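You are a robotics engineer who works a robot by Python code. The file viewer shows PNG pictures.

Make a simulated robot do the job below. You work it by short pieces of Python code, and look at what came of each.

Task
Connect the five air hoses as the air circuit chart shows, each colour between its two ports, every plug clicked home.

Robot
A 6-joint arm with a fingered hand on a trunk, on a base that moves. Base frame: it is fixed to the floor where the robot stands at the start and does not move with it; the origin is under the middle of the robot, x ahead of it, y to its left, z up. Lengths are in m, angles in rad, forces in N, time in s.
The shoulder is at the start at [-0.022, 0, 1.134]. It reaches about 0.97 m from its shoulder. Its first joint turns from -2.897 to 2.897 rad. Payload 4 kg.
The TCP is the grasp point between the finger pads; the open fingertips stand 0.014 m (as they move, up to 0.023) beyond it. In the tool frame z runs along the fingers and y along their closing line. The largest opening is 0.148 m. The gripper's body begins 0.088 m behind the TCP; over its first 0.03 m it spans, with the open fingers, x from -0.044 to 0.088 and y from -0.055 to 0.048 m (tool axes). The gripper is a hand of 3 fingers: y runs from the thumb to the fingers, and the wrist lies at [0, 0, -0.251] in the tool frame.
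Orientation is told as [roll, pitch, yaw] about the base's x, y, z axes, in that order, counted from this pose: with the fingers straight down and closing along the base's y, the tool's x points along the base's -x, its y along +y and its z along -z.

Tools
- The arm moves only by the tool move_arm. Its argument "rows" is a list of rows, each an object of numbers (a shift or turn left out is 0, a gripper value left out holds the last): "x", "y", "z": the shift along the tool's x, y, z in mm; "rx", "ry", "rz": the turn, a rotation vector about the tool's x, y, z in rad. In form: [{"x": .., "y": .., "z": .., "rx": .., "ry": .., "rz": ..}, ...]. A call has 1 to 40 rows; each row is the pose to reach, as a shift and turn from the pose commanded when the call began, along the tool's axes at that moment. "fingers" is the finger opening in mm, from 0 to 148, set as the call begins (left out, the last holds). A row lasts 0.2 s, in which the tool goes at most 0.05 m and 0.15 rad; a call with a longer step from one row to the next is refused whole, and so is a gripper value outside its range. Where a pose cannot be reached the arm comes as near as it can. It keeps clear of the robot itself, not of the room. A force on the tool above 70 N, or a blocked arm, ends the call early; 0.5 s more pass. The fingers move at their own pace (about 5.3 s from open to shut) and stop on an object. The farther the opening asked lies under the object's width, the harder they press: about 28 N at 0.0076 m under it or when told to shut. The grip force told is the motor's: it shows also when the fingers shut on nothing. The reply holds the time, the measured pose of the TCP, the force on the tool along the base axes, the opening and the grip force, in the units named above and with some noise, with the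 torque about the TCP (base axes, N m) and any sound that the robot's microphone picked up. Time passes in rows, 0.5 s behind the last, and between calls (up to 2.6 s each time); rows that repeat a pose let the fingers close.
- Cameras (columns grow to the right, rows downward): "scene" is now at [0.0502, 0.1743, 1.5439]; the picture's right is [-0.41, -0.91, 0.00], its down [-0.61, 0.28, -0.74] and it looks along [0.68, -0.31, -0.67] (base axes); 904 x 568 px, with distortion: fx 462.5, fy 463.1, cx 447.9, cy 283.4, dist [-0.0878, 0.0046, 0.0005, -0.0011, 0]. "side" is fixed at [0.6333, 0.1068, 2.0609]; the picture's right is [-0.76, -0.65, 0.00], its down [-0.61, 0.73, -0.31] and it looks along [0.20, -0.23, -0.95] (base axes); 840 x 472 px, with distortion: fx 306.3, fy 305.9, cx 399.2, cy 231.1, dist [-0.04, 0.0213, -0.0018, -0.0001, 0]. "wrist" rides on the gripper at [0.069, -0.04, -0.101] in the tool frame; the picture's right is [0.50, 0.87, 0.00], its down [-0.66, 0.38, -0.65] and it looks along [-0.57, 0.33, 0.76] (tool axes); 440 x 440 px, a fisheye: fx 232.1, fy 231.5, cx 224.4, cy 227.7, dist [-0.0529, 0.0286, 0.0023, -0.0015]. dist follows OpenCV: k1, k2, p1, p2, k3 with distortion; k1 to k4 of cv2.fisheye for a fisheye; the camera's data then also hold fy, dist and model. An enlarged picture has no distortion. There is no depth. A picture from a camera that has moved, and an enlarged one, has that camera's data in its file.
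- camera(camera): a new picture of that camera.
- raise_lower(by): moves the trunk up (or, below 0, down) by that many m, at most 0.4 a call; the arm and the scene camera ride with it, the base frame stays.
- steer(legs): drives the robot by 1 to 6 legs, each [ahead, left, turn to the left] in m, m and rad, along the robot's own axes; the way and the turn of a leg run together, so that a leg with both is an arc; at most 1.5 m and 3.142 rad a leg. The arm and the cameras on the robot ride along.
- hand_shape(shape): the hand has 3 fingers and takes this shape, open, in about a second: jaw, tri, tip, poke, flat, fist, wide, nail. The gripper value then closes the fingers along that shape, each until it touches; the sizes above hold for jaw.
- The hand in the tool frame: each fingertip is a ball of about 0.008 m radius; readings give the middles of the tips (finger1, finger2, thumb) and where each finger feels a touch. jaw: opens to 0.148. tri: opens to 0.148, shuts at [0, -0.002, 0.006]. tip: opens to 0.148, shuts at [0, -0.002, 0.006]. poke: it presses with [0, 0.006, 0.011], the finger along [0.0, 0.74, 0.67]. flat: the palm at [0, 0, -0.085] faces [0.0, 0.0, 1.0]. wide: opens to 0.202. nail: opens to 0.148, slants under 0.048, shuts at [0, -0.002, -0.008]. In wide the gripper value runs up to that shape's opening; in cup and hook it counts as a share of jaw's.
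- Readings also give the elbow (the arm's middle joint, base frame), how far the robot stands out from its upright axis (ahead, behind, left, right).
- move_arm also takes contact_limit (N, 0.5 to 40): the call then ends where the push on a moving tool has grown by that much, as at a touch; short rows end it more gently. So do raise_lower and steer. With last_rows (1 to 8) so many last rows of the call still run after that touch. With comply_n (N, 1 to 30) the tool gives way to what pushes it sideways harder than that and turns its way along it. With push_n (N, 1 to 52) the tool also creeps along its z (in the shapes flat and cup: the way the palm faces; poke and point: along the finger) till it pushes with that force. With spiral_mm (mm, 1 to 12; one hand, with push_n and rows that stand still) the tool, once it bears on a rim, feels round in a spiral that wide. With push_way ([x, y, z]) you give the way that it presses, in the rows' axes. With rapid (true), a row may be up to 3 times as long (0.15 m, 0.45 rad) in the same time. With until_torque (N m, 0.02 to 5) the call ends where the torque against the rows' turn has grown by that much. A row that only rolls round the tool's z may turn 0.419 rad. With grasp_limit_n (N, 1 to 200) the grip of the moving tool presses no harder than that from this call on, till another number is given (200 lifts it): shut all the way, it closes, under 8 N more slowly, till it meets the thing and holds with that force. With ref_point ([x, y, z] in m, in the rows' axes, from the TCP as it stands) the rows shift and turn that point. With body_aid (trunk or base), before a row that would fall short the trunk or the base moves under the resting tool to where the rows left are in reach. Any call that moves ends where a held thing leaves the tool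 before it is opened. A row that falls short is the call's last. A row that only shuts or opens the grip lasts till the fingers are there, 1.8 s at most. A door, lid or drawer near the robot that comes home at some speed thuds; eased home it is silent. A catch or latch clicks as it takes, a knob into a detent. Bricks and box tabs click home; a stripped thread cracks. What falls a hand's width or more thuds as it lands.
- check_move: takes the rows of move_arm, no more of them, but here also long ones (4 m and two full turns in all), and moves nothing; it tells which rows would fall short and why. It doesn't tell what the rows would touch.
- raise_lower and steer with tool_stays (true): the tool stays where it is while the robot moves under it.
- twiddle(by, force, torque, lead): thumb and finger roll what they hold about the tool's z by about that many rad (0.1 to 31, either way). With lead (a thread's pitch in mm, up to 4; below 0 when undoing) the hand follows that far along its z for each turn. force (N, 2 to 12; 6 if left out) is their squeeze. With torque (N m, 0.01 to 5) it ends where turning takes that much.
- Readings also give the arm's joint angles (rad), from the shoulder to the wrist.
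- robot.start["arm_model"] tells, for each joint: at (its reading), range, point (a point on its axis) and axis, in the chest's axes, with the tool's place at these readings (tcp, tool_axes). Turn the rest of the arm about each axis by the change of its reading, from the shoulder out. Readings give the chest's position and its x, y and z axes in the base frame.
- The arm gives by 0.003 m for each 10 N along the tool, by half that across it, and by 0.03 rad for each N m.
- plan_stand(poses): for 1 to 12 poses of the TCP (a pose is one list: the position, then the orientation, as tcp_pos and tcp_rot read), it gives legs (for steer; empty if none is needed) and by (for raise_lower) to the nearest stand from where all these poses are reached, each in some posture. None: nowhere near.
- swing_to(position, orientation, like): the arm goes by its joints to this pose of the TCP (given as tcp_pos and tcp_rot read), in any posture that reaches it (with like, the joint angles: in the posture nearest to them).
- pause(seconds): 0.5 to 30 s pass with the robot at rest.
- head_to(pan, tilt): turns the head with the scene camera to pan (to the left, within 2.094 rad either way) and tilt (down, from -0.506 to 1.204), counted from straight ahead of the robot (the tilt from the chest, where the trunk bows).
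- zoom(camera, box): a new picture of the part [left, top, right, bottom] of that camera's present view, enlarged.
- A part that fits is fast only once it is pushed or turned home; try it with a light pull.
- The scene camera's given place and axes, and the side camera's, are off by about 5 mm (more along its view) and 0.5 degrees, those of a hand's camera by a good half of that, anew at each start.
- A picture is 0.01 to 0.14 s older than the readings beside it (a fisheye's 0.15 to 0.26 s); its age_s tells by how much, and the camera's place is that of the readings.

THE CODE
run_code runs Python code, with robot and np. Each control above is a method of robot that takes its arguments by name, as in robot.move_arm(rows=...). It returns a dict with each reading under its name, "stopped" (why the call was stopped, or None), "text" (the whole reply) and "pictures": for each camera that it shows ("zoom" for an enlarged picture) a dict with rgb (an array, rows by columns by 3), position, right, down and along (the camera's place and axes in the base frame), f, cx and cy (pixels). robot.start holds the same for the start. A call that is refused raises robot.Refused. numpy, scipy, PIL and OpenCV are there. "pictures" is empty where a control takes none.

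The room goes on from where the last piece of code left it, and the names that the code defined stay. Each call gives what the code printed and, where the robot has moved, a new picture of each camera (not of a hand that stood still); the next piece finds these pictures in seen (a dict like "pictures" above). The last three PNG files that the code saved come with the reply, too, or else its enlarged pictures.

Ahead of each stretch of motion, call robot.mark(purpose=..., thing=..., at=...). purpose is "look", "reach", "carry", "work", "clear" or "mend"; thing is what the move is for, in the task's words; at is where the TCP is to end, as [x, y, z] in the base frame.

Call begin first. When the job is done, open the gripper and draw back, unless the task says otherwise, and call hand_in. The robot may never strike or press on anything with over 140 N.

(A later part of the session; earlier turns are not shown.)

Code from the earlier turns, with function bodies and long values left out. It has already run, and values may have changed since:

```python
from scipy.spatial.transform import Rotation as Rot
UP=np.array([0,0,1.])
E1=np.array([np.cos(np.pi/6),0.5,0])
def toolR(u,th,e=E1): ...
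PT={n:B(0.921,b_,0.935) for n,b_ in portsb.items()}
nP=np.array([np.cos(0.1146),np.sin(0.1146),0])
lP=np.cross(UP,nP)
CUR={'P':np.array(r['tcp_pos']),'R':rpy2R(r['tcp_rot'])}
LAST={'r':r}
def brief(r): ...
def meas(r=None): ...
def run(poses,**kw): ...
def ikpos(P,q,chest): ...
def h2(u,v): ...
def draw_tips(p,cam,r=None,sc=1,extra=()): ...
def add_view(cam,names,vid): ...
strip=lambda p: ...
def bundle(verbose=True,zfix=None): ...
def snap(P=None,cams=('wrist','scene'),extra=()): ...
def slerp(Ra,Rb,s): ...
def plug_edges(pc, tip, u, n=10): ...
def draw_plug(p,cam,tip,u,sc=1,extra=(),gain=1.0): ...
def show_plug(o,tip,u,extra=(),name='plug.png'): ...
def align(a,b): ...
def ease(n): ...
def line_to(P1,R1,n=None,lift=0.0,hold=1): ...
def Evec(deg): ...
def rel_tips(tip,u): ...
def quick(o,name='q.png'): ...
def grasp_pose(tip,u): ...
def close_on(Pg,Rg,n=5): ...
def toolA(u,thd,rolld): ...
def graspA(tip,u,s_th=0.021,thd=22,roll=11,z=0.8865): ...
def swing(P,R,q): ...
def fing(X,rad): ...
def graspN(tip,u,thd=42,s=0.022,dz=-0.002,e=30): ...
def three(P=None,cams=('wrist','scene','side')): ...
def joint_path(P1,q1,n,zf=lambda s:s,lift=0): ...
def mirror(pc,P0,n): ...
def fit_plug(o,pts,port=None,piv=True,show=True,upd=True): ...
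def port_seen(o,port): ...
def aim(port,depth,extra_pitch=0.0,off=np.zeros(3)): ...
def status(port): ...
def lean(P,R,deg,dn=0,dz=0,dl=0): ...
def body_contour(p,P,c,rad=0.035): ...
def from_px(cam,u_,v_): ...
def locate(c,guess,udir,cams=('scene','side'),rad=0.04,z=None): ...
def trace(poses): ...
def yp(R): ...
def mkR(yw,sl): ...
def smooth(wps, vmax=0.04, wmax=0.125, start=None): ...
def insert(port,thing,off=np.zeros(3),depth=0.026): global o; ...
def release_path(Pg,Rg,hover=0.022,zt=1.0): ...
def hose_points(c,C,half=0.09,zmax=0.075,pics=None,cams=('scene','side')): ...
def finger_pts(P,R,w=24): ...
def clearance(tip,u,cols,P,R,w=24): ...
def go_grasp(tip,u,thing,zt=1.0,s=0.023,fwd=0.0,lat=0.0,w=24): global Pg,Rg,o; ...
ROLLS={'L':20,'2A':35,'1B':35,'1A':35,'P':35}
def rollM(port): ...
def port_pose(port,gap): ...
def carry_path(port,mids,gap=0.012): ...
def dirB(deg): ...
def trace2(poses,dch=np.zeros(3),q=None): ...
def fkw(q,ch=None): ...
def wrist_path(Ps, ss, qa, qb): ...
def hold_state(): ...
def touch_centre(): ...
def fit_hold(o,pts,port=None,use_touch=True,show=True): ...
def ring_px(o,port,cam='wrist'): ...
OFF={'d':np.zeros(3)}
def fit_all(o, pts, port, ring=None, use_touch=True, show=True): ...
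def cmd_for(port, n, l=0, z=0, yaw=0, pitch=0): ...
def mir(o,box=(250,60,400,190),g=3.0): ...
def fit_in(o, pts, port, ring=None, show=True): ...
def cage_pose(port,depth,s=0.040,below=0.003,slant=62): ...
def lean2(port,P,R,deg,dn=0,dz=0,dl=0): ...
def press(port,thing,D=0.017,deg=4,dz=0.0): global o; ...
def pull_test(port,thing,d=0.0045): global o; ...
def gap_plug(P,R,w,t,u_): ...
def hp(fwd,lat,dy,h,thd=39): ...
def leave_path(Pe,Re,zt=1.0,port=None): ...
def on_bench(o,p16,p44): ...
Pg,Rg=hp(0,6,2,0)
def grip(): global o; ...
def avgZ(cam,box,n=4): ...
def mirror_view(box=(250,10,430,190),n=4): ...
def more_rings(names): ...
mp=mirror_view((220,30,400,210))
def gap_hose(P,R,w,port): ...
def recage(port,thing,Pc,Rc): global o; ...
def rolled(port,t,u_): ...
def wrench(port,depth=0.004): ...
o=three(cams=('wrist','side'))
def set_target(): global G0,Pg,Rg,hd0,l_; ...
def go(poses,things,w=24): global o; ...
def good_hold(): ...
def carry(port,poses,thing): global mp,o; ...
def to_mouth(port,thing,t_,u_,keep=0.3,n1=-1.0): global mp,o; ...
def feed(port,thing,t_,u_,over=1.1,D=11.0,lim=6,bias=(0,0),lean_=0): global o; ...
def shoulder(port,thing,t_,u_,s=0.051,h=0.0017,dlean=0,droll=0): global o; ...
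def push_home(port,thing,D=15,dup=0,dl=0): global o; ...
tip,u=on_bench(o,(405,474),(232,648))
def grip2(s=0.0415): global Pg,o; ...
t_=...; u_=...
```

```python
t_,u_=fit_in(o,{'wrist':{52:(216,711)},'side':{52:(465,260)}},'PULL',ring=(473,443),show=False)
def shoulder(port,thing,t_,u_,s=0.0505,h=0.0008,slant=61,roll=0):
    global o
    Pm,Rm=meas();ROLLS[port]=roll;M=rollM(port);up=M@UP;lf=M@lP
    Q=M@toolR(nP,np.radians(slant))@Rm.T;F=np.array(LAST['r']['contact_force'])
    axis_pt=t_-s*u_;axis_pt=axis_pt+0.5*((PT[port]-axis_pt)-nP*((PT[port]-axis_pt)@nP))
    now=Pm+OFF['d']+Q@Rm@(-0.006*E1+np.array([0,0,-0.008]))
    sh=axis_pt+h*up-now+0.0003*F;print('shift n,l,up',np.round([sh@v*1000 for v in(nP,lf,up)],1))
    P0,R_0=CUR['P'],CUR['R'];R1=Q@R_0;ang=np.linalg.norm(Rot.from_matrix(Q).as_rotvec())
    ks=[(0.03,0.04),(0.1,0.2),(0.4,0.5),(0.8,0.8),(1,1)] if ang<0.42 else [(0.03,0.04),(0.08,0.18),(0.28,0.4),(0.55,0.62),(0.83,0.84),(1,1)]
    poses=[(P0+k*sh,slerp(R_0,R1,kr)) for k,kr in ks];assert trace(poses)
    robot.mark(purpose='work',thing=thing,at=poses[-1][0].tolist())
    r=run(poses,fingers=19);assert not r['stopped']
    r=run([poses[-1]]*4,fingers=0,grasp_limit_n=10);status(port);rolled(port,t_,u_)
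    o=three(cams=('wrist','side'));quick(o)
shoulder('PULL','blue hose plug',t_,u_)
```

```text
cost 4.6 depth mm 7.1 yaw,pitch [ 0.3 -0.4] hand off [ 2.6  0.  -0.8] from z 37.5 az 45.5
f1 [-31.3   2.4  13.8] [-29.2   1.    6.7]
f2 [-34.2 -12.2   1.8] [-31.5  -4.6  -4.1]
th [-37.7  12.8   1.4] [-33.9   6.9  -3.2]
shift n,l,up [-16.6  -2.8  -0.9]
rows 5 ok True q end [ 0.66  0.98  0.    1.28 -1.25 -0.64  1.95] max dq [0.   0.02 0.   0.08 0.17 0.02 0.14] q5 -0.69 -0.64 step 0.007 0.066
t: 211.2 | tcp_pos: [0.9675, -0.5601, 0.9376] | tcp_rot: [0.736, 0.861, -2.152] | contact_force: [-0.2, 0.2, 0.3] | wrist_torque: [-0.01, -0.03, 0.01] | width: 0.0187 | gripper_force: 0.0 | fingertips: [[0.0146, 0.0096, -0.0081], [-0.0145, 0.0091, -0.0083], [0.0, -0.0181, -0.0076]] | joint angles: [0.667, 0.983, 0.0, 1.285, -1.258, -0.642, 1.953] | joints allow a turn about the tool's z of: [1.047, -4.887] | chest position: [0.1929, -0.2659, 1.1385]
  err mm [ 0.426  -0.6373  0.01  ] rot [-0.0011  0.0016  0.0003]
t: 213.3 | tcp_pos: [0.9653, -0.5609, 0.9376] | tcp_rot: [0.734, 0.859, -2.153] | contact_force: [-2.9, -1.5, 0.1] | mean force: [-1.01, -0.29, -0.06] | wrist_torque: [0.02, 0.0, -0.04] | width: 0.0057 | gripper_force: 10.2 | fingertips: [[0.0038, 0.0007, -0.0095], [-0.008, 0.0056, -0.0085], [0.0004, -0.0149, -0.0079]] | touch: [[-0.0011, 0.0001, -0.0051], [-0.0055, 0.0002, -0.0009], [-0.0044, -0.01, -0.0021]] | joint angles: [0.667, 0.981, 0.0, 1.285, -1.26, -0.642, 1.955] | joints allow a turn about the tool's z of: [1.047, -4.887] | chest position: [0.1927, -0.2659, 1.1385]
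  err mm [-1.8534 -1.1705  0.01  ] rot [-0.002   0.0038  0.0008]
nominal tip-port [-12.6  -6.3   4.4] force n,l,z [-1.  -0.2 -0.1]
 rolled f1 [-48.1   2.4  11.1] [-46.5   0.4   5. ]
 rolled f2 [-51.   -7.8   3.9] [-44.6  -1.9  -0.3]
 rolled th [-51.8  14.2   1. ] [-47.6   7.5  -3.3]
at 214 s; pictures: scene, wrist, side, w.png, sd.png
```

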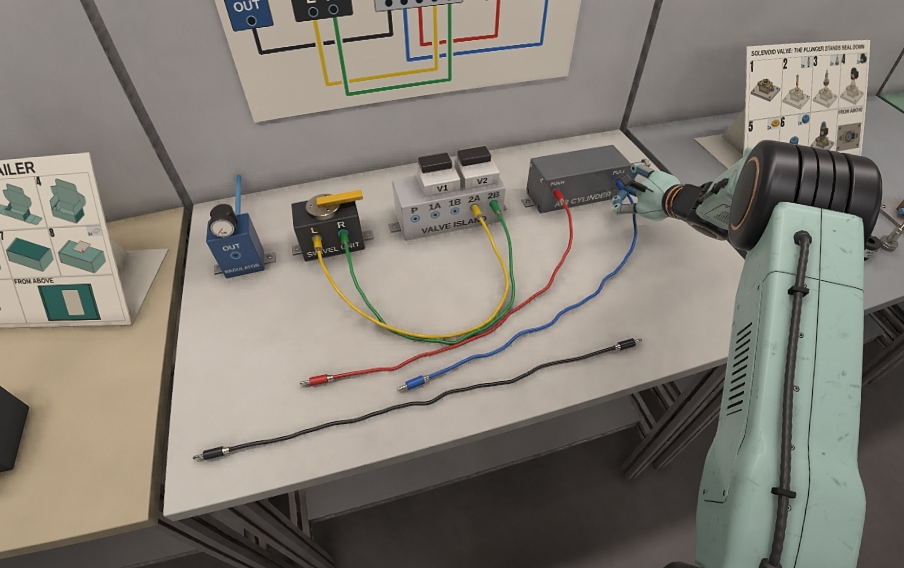

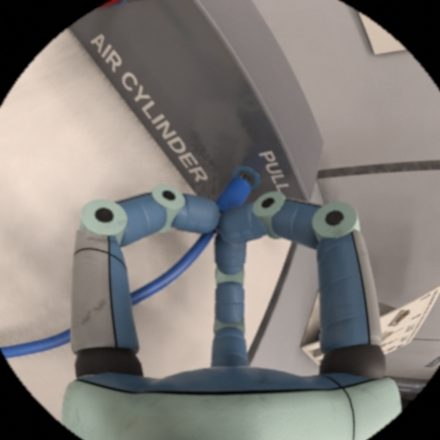

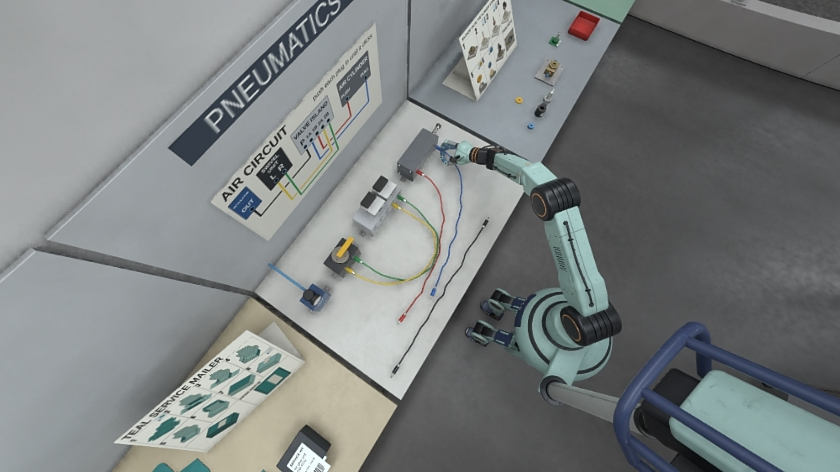

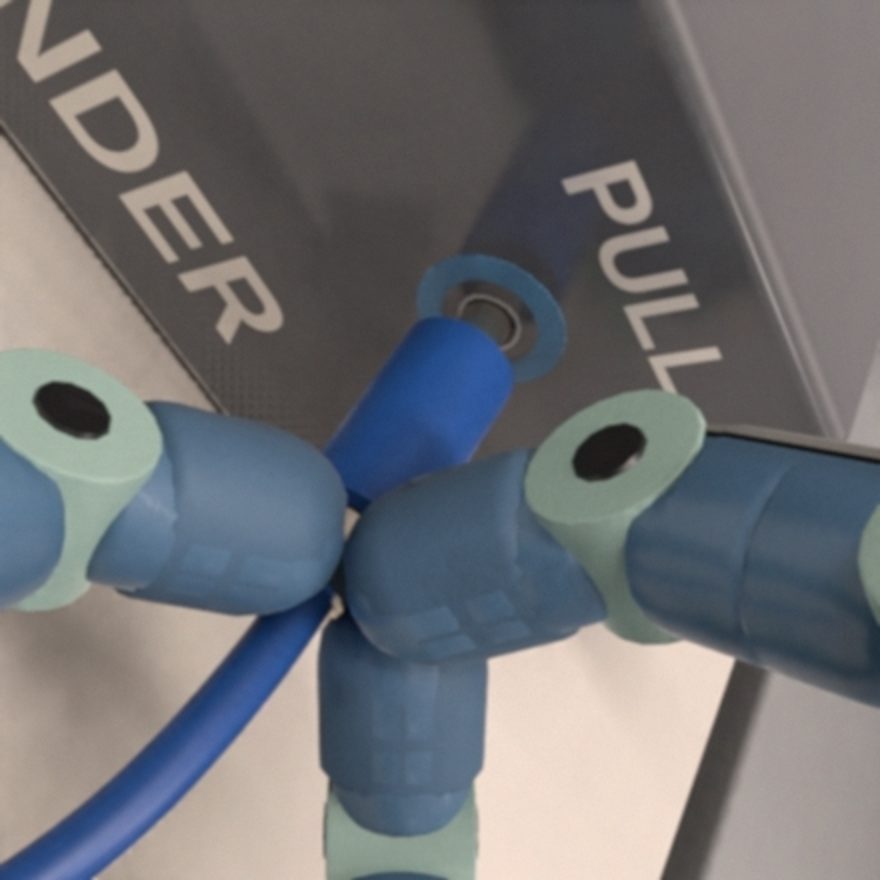

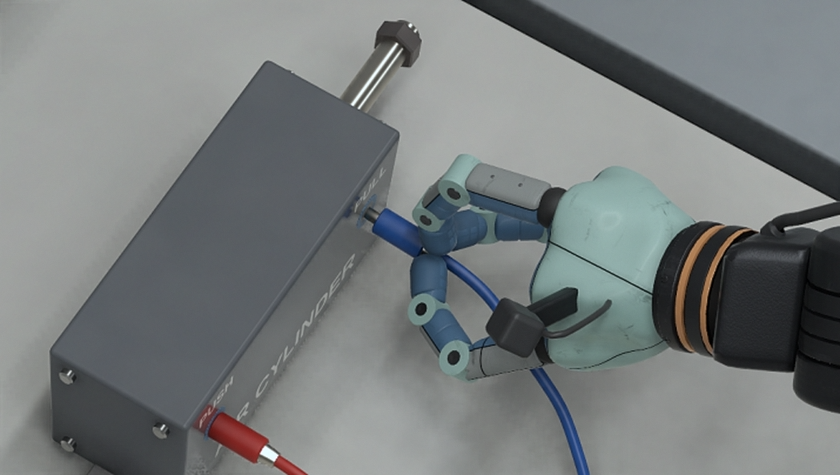

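```python
def push_home(port,thing,D=16,dup=-1.0,dl=0):
    global o
    P0,R_0=CUR['P'],CUR['R'];M=rollM(port);ez=min(0,meas()[0][2]-P0[2])*1000*0.7
    poses=[(P0+(a*D*nP+c*(dup*M@UP+dl*M@lP)+min(1,2*a)*ez*UP)/1000,R_0) for a,c in [(0.06,0.5),(0.2,1),(0.44,1),(0.72,1),(1,1)]]
    robot.mark(purpose='work',thing=thing,at=(meas()[0]+0.008*nP).tolist())
    r=run(poses);status(port);rolled(port,PT[port]+0.016*nP,nP);wrench(port)
    ok='snap' in r['text'] or 'click' in r['text'];print('SNAP',ok)
    if ok: pull_test(port,thing,d=0.0045)
    o=three(cams=('wrist','side'));quick(o);return ok
ok=push_home('PULL','blue hose plug',dup=-1.5,dl=0.3)
```

```text
t: 215.1 | tcp_pos: [0.9765, -0.5603, 0.9375] | tcp_rot: [0.732, 0.857, -2.156] | contact_force: [-17.3, -3.1, 2.0] | wrist_torque: [0.01, 0.05, 0.02] | width: 0.0076 | gripper_force: 5.2 | fingertips: [[0.0042, -0.0009, -0.0117], [-0.0085, 0.0062, -0.0085], [0.0004, -0.0149, -0.0079]] | touch: [[-0.001, -0.001, -0.0075], [-0.0044, 0.0006, -0.0029], [-0.0022, -0.0099, -0.002]] | joint angles: [0.656, 1.004, 0.0, 1.234, -1.295, -0.623, 2.004] | joints allow a turn about the tool's z of: [0.873, -4.887] | chest position: [0.1906, -0.2661, 1.1368] | heard: snap
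  err mm [-6.6626 -2.134   1.41  ] rot [-0.003   0.006  -0.0007]
nominal tip-port [-1.4 -7.   4.2] force n,l,z [-17.5  -1.1   2. ]
 rolled f1 [-47.9   3.1  11.7] [-46.5   0.6   5.7]
 rolled f2 [-48.8  -9.4   3.6] [-43.5  -2.5   1.5]
 rolled th [-49.6  13.3   0.8] [-44.3   7.7  -1.8]
moment about the pin (n,l,z) [0.02 0.05 0.05]
SNAP True
t: 216.2 | tcp_pos: [0.9719, -0.5595, 0.937] | tcp_rot: [0.739, 0.861, -2.15] | contact_force: [2.8, -0.3, 4.5] | wrist_torque: [-0.03, 0.02, -0.05] | width: 0.0032 | gripper_force: 9.5 | fingertips: [[0.0039, 0.0012, -0.01], [-0.0061, 0.0085, -0.0069], [-0.0001, -0.0134, -0.0071]] | touch: [[-0.0002, -0.0006, -0.0052], [-0.0038, 0.0017, -0.0006], [-0.004, -0.0083, -0.0007]] | joint angles: [0.661, 0.991, 0.0, 1.262, -1.267, -0.637, 1.969] | joints allow a turn about the tool's z of: [1.047, -4.887] | chest position: [0.1908, -0.2667, 1.1396]
  err mm [ 0.0179 -0.8426  0.91  ] rot [-0.0022  0.      0.    ]
nominal tip-port [-5.8 -5.7  3.9] force n,l,z [ 2.7 -0.6  4.5]
at 216 s; pictures: scene, wrist, side, w.png, sd.png
```

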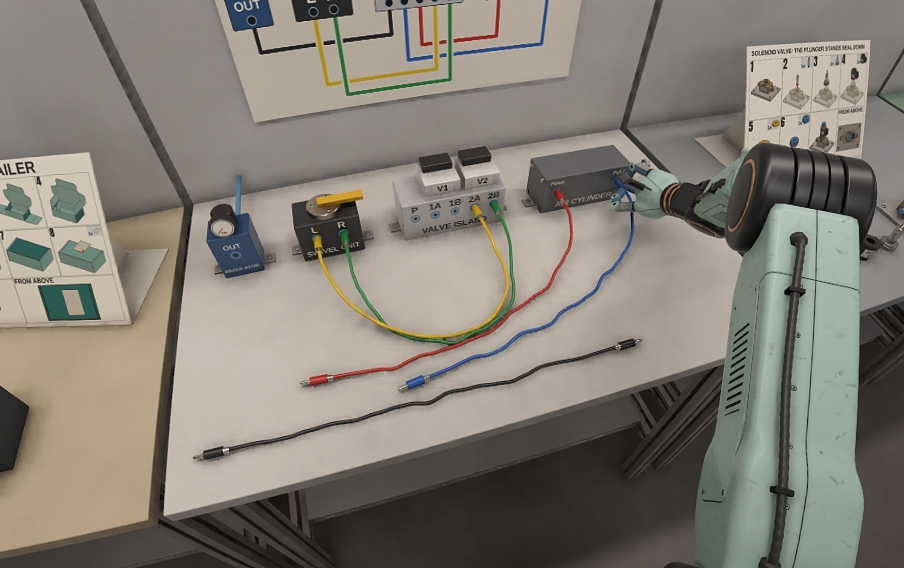

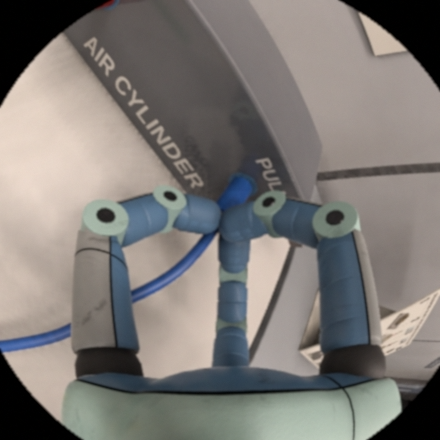

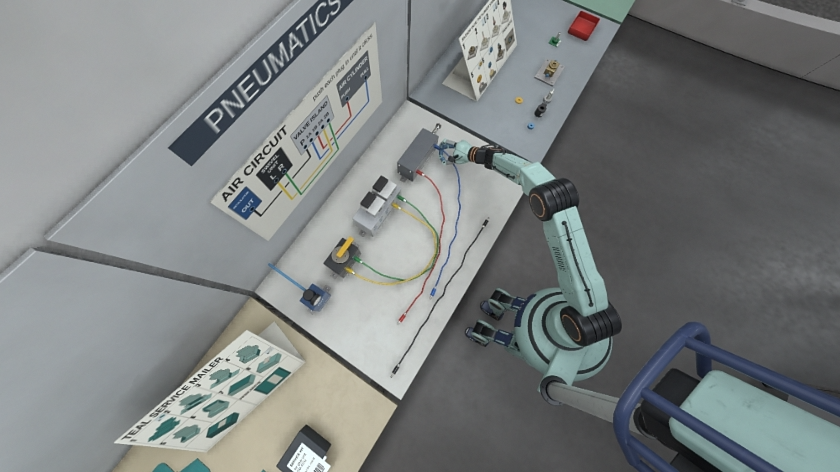

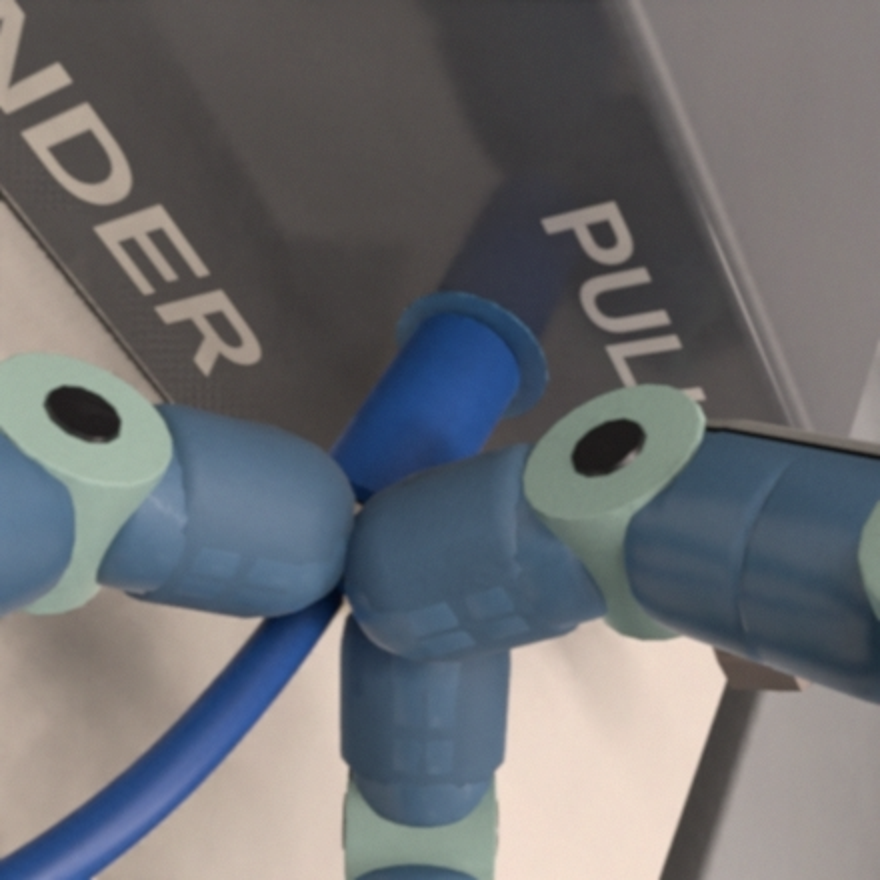

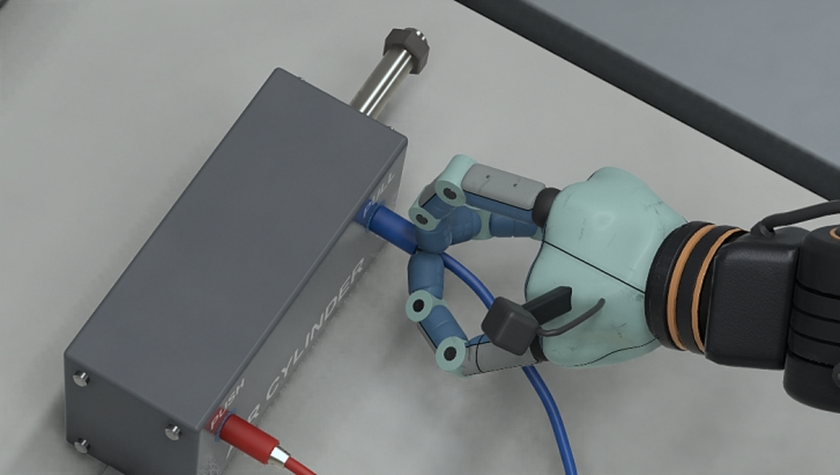

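```python
tip,u=locate('r',from_px('scene',319,380),dirB(88));set_target()
poses=leave_path(*hp(-1,0,0,22),port='PULL',zt=0.99)+[hp(-1,0,0,h) for h in (13,7,3.5,2.5)]
assert trace(poses) and len(poses)<=46
go(poses,('blue hose plug in PULL','other red hose plug'))
```

```text
scene [ 0.6588 -0.0026  0.8868] dir deg 87.0 fit mm 0.11
side [ 0.6593 -0.0021  0.8868] dir deg 86.4 fit mm 0.19
rows 31 ok True q end [-0.27  0.66  0.    1.89 -1.88 -0.64  1.83] max dq [0.09 0.06 0.   0.08 0.12 0.06 0.1 ] q5 -0.96 -0.64 step 0.039 0.094
t: 217.9 | tcp_pos: [0.9384, -0.5622, 0.9796] | tcp_rot: [0.688, 0.831, -2.116] | contact_force: [0.0, 0.1, 0.2] | wrist_torque: [0.02, -0.01, 0.04] | width: 0.0234 | gripper_force: 0.1 | fingertips: [[0.0164, 0.01, -0.0082], [-0.0174, 0.0095, -0.0078], [0.0004, -0.0201, -0.0081]] | joint angles: [0.712, 0.873, 0.0, 1.351, -1.464, -0.695, 2.086] | joints allow a turn about the tool's z of: [0.873, -5.061] | chest position: [0.1909, -0.2668, 1.1396]
  err mm [ 0.076  -1.1035  0.5846] rot [-0.0029  0.0016 -0.0036]
t: 223.1 | tcp_pos: [0.6547, 0.0754, 0.8903] | tcp_rot: [0.381, 0.577, -0.871] | contact_force: [0.1, 0.1, 0.3] | wrist_torque: [-0.05, 0.02, 0.02] | width: 0.0232 | gripper_force: 0.1 | fingertips: [[0.0164, 0.01, -0.0082], [-0.0174, 0.0095, -0.0078], [0.0004, -0.0201, -0.0081]] | touch: [-, -, [-0.0052, -0.0439, -0.0076]] | joint angles: [-0.265, 0.651, 0.0, 1.904, -1.878, -0.644, 1.822] | joints allow a turn about the tool's z of: [1.047, -4.712] | chest position: [0.1908, -0.2669, 1.1396]
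  err mm [-0.0039 -1.2429 -0.7982] rot [-0.0015  0.0028 -0.0003]
f1 [-20.7  -0.6  21.9] None
f2 [-43.4 -17.    3. ] None
th [-43.1  17.5   3.8] [-55.8  35.4  -7.1]
at 223 s; pictures: scene, wrist, side, loc.png, w.png, plug.png
```

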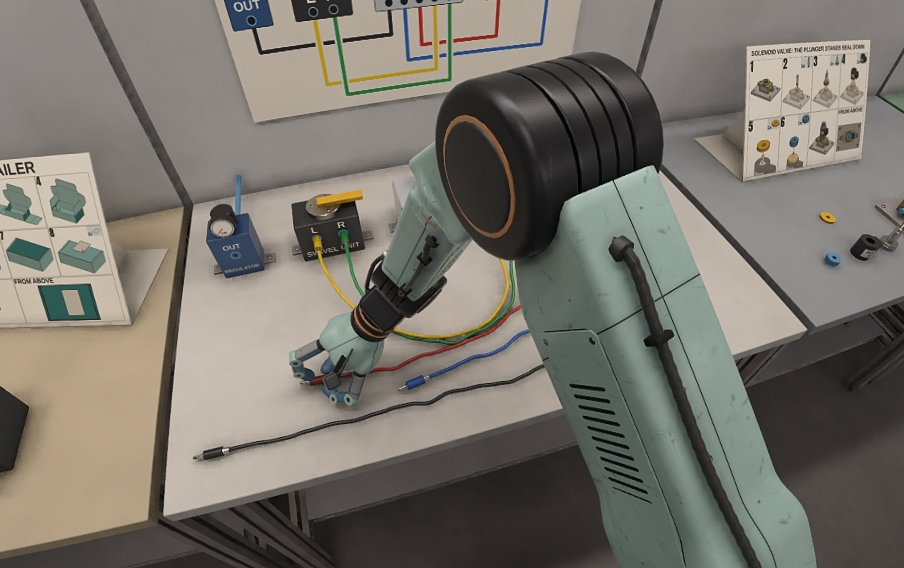

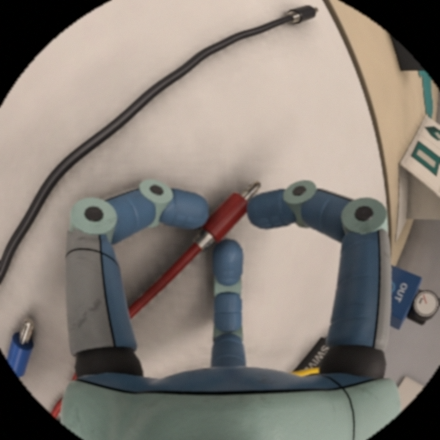

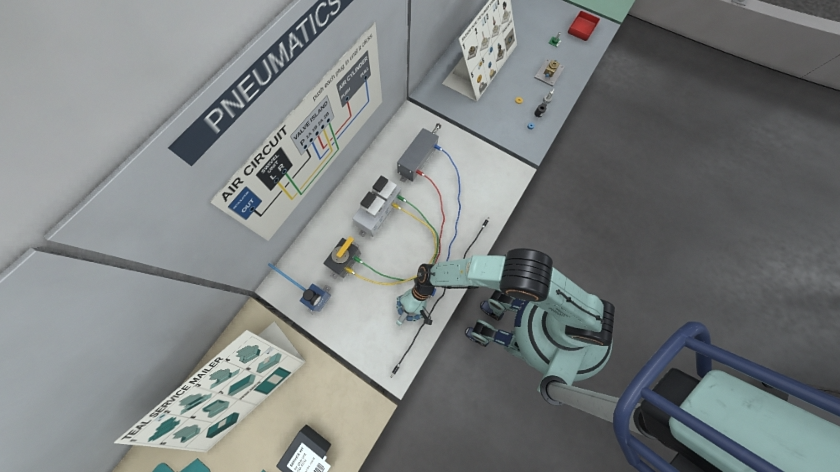

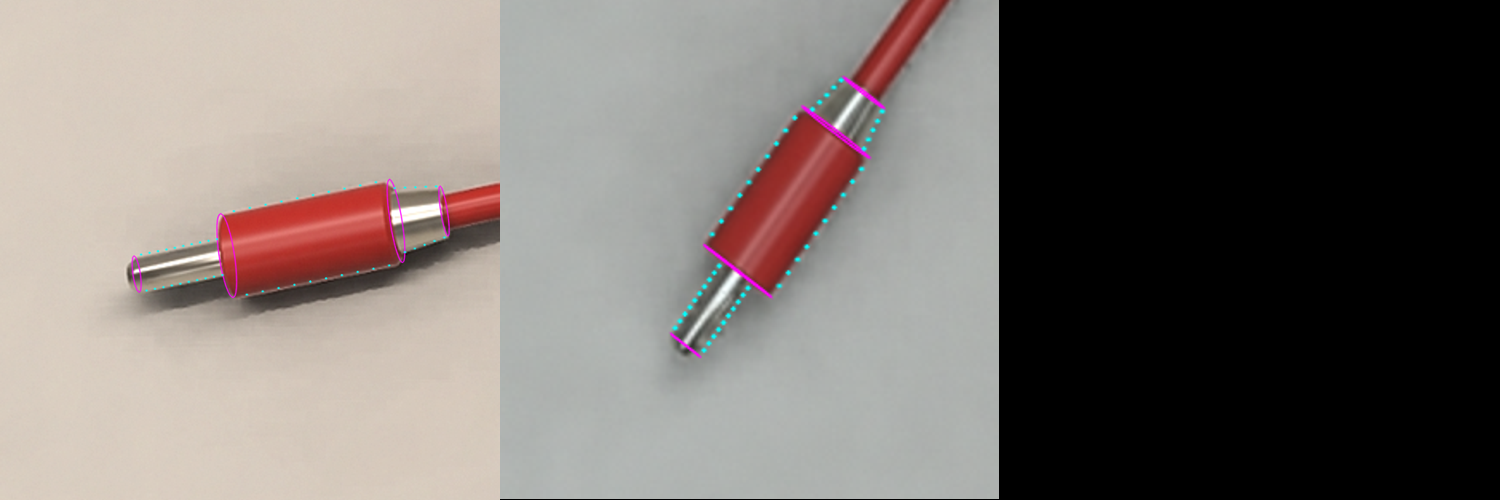

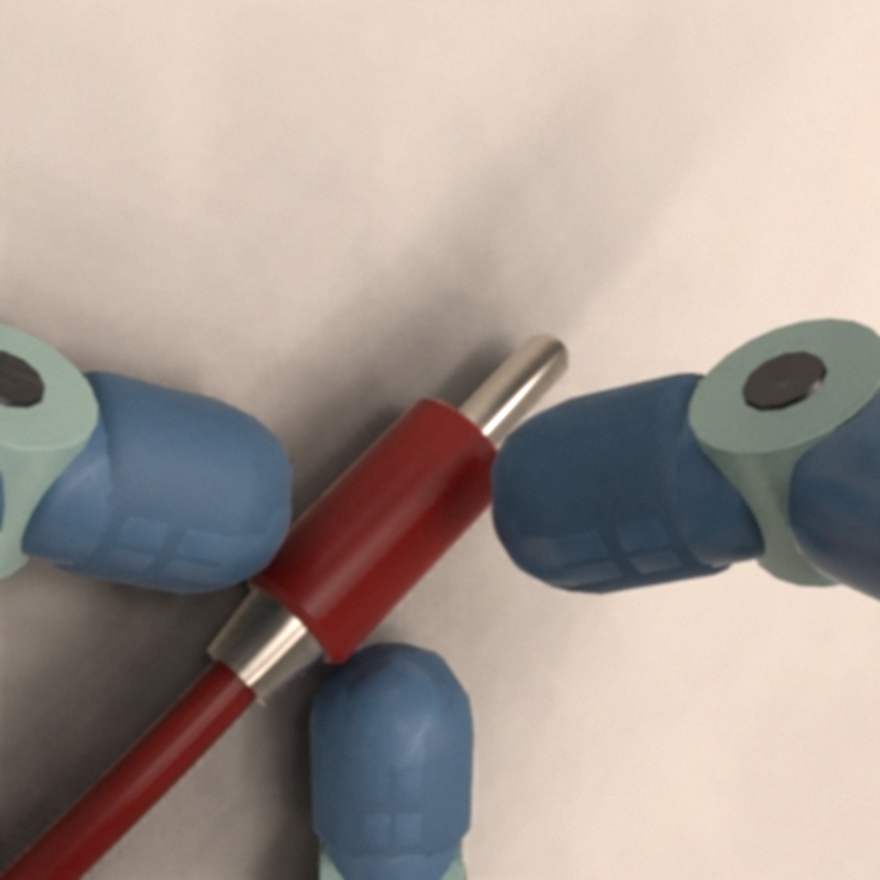

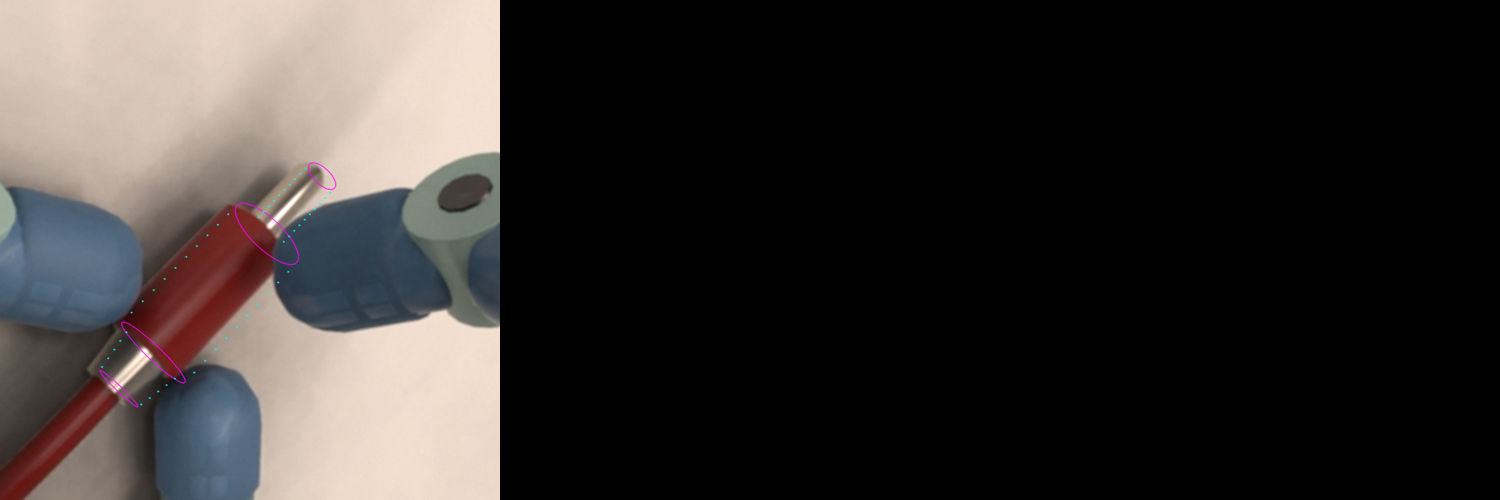

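```python
tip,u=on_bench(o,(462,442),(297,617));l_=np.cross(UP,u)
grip2(s=0.042)
ROLLS['1B']=15
if good_hold():
    poses=carry_path('1B',[(0.755,-0.07,0.975,0.33,46),(0.85,-0.23,0.965,0.8,48)],gap=0.009)
    assert trace(poses)
    r=carry('1B',poses,'other red hose plug')
```

```text
tip [0.6585 0.0266 0.8868] len 26.6 heading 87.4 hand 87.0
f1 [-19.6  -2.5  21.9] None
f2 [-42.5 -18.6   3. ] None
th [-41.8  15.9   3.8] [-54.4  33.9  -7.1]
shift 0.2 1.4
t: 225.0 | tcp_pos: [0.6523, 0.0752, 0.8889] | tcp_rot: [0.378, 0.578, -0.877] | contact_force: [-1.0, -0.7, 9.6] | mean force: [-0.95, -0.82, 10.06] | wrist_torque: [-0.12, 0.13, -0.03] | width: 0.0119 | gripper_force: 7.6 | fingertips: [[0.0084, 0.0046, -0.0115], [-0.0119, 0.0089, -0.0074], [-0.0006, -0.015, -0.0077]] | touch: [[0.0047, 0.0012, -0.0044], [-0.0097, 0.0027, -0.002], [-0.0043, -0.0092, -0.0029]] | joint angles: [-0.269, 0.654, 0.0, 1.906, -1.873, -0.641, 1.822] | joints allow a turn about the tool's z of: [1.222, -4.712] | chest position: [0.1916, -0.2663, 1.1378]
  err mm [-1.1172 -2.4059  2.8018] rot [-0.0024  0.0053 -0.0046]
f1 [-29.2   0.7  17.1] [-28.5   1.8   8.5]
f2 [-38.9 -13.    4.1] [-36.3  -6.5  -0.8]
th [-40.3  13.4   3.1] [-37.6   6.5  -0.8]
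f1 r,z 9.6 -11.5 touch [True, True, True] w 0.0119
rows 26 ok True q end [-0.05  0.68  0.    1.73  0.88 -0.3   0.04] max dq [0.02 0.04 0.   0.05 0.24 0.04 0.19] q5 -0.66 -0.28 step 0.024 0.084
t: 230.5 | tcp_pos: [0.9205, -0.2006, 0.9351] | tcp_rot: [0.7, 0.483, -2.217] | contact_force: [-0.3, 0.5, 0.2] | wrist_torque: [0.01, 0.02, 0.0] | width: 0.0106 | gripper_force: 6.9 | fingertips: [[0.0089, 0.0045, -0.0091], [-0.0126, 0.0082, -0.0083], [-0.0006, -0.015, -0.0077]] | touch: [[0.0035, 0.0014, -0.0012], [-0.0108, 0.0014, -0.0017], [-0.0049, -0.0083, -0.0023]] | joint angles: [-0.047, 0.677, 0.0, 1.737, 0.867, -0.302, 0.047] | joints allow a turn about the tool's z of: [2.967, -2.967] | chest position: [0.1921, -0.2658, 1.1378]
  err mm [ 0.1591 -0.1467 -0.4167] rot [-0.0028  0.0009  0.0028]
f1 r,z 10.0 -9.1 touch [True, True, True] w 0.0106
at 230 s; pictures: scene, wrist, side, w.png, sd.png, m.png
```

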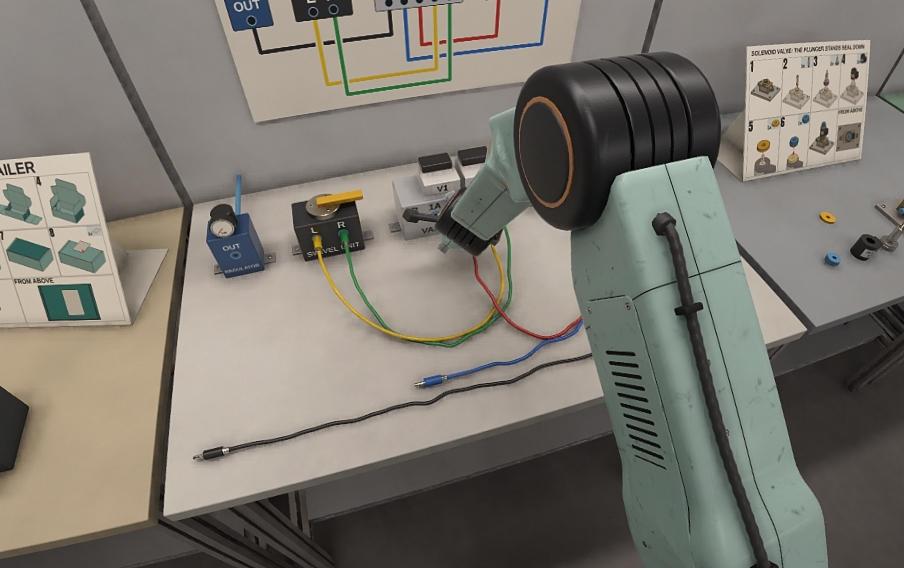

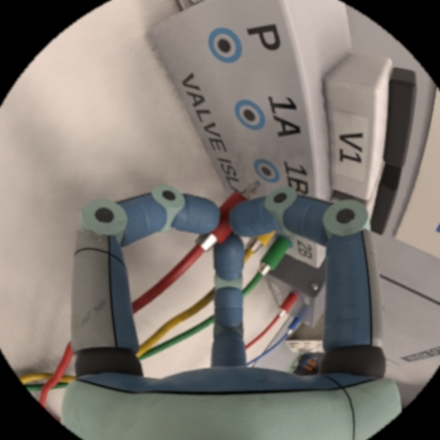

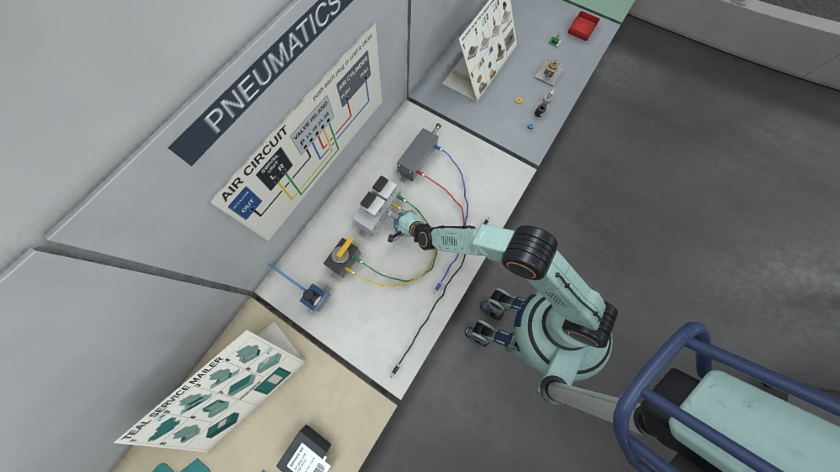

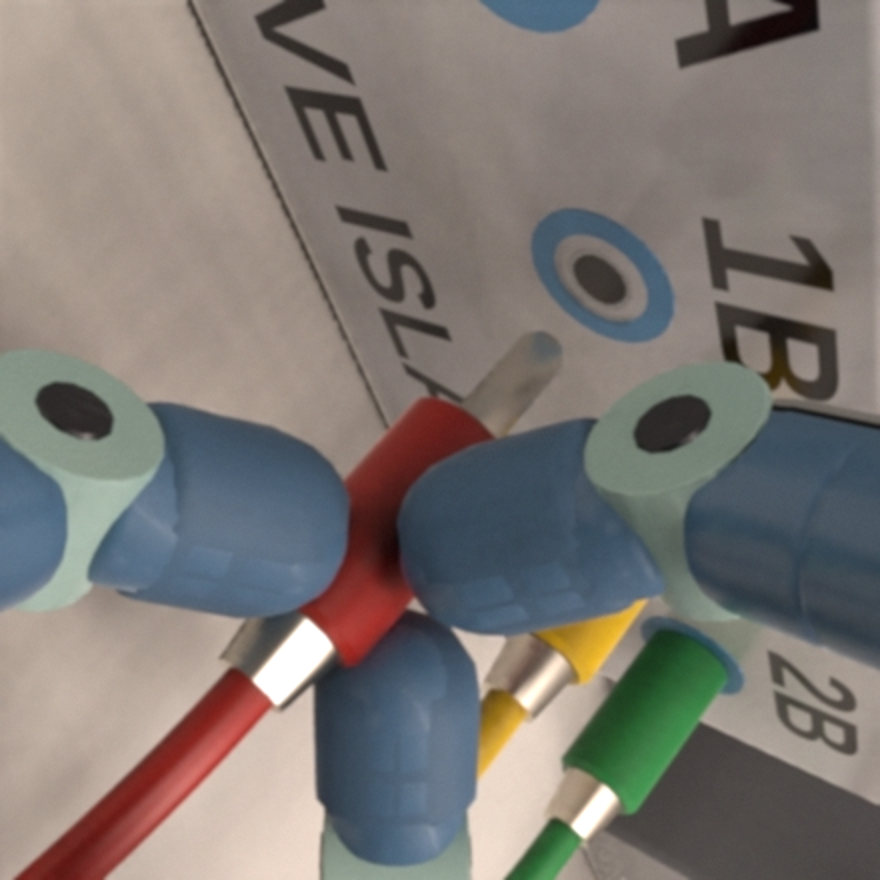

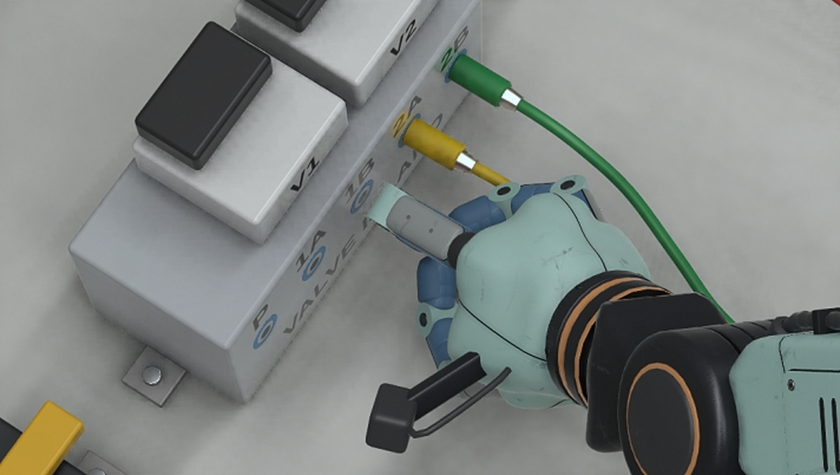

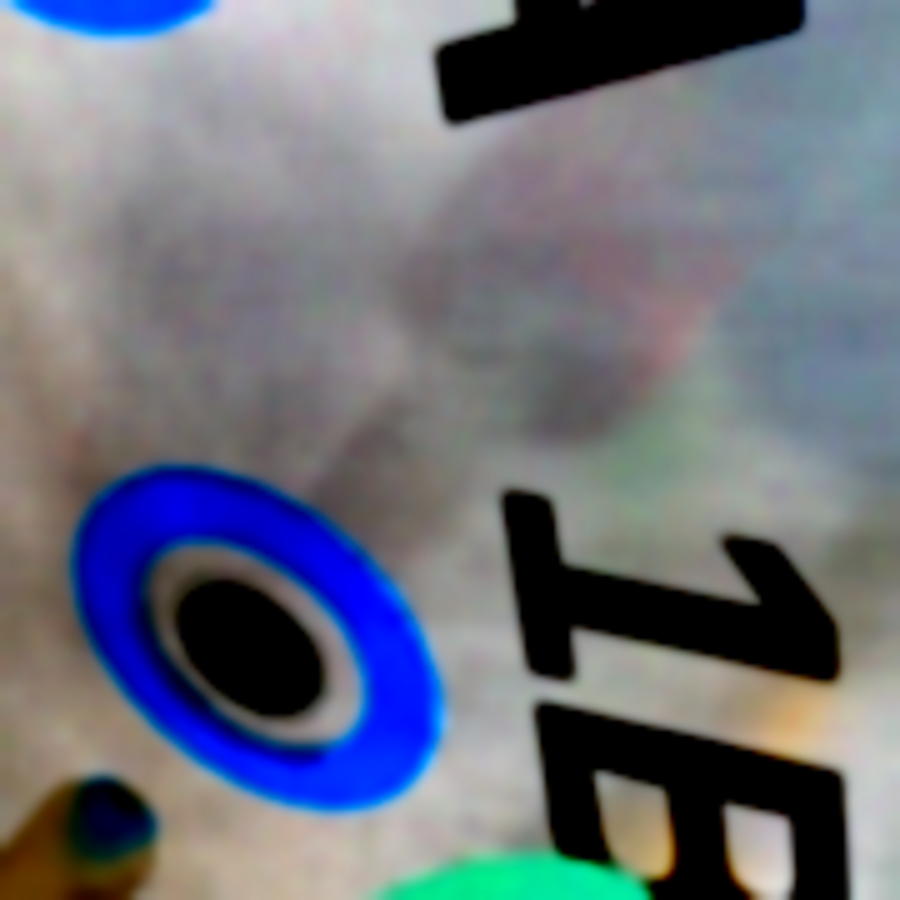

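```python
xr=more_rings(['1A','P'])
t_,u_=fit_all(o,{'wrist':{0:(547,346),52:(251,684)},'mirror':{16:mp(512,340)}},'1B',xr=xr,show=False)
assert np.linalg.norm(t_-PT['1B'])<0.016
to_mouth('1B','other red hose plug',t_,u_)
```

```text
cost 3.2 sd [ 0.3  0.4  0.4 13.  11.5  0.3  0.2  0.3] ring [601. 278.] hand off [ 1.1  0.8 -1. ] | tool [14.7 11.5 22.9] from z 44.1 az 32.0
tip-port (n,l,z) mm [-9.5 -2.4 -1.5] yaw,pitch deg [-1.7 -0.1]
f1 [-28.9   6.6  15. ] [-27.6   4.    5.3]
f2 [-39.7 -10.5   6.5] [-36.4  -5.4  -1. ]
th [-40.7  14.4  -1.6] [-36.9   5.7  -3.4]
rows 3 ok True q end [-0.04  0.69  0.    1.71  0.87 -0.28  0.03] max dq [0.   0.   0.   0.01 0.01 0.01 0.01] q5 -0.3 -0.28 step 0.003 0.007
t: 231.6 | tcp_pos: [0.9289, -0.1998, 0.9365] | tcp_rot: [0.7, 0.485, -2.199] | contact_force: [0.6, -0.3, 0.5] | wrist_torque: [0.02, 0.01, -0.01] | width: 0.0103 | gripper_force: 6.2 | fingertips: [[0.0073, 0.0042, -0.0104], [-0.0121, 0.0098, -0.0075], [-0.0006, -0.015, -0.0077]] | touch: [[0.0021, 0.0006, -0.0037], [-0.0102, 0.0025, -0.0032], [-0.0036, -0.0088, -0.002]] | joint angles: [-0.042, 0.689, 0.0, 1.705, 0.878, -0.281, 0.019] | joints allow a turn about the tool's z of: [2.967, -2.967] | chest position: [0.1932, -0.2662, 1.1378]
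  err mm [ 0.148  -2.0428 -0.4811] rot [-0.0013  0.001  -0.0005]
f1 r,z 8.4 -10.4 touch [True, True, True] w 0.0103
at 232 s; pictures: scene, wrist, side, w.png, sd.png, m.png
```

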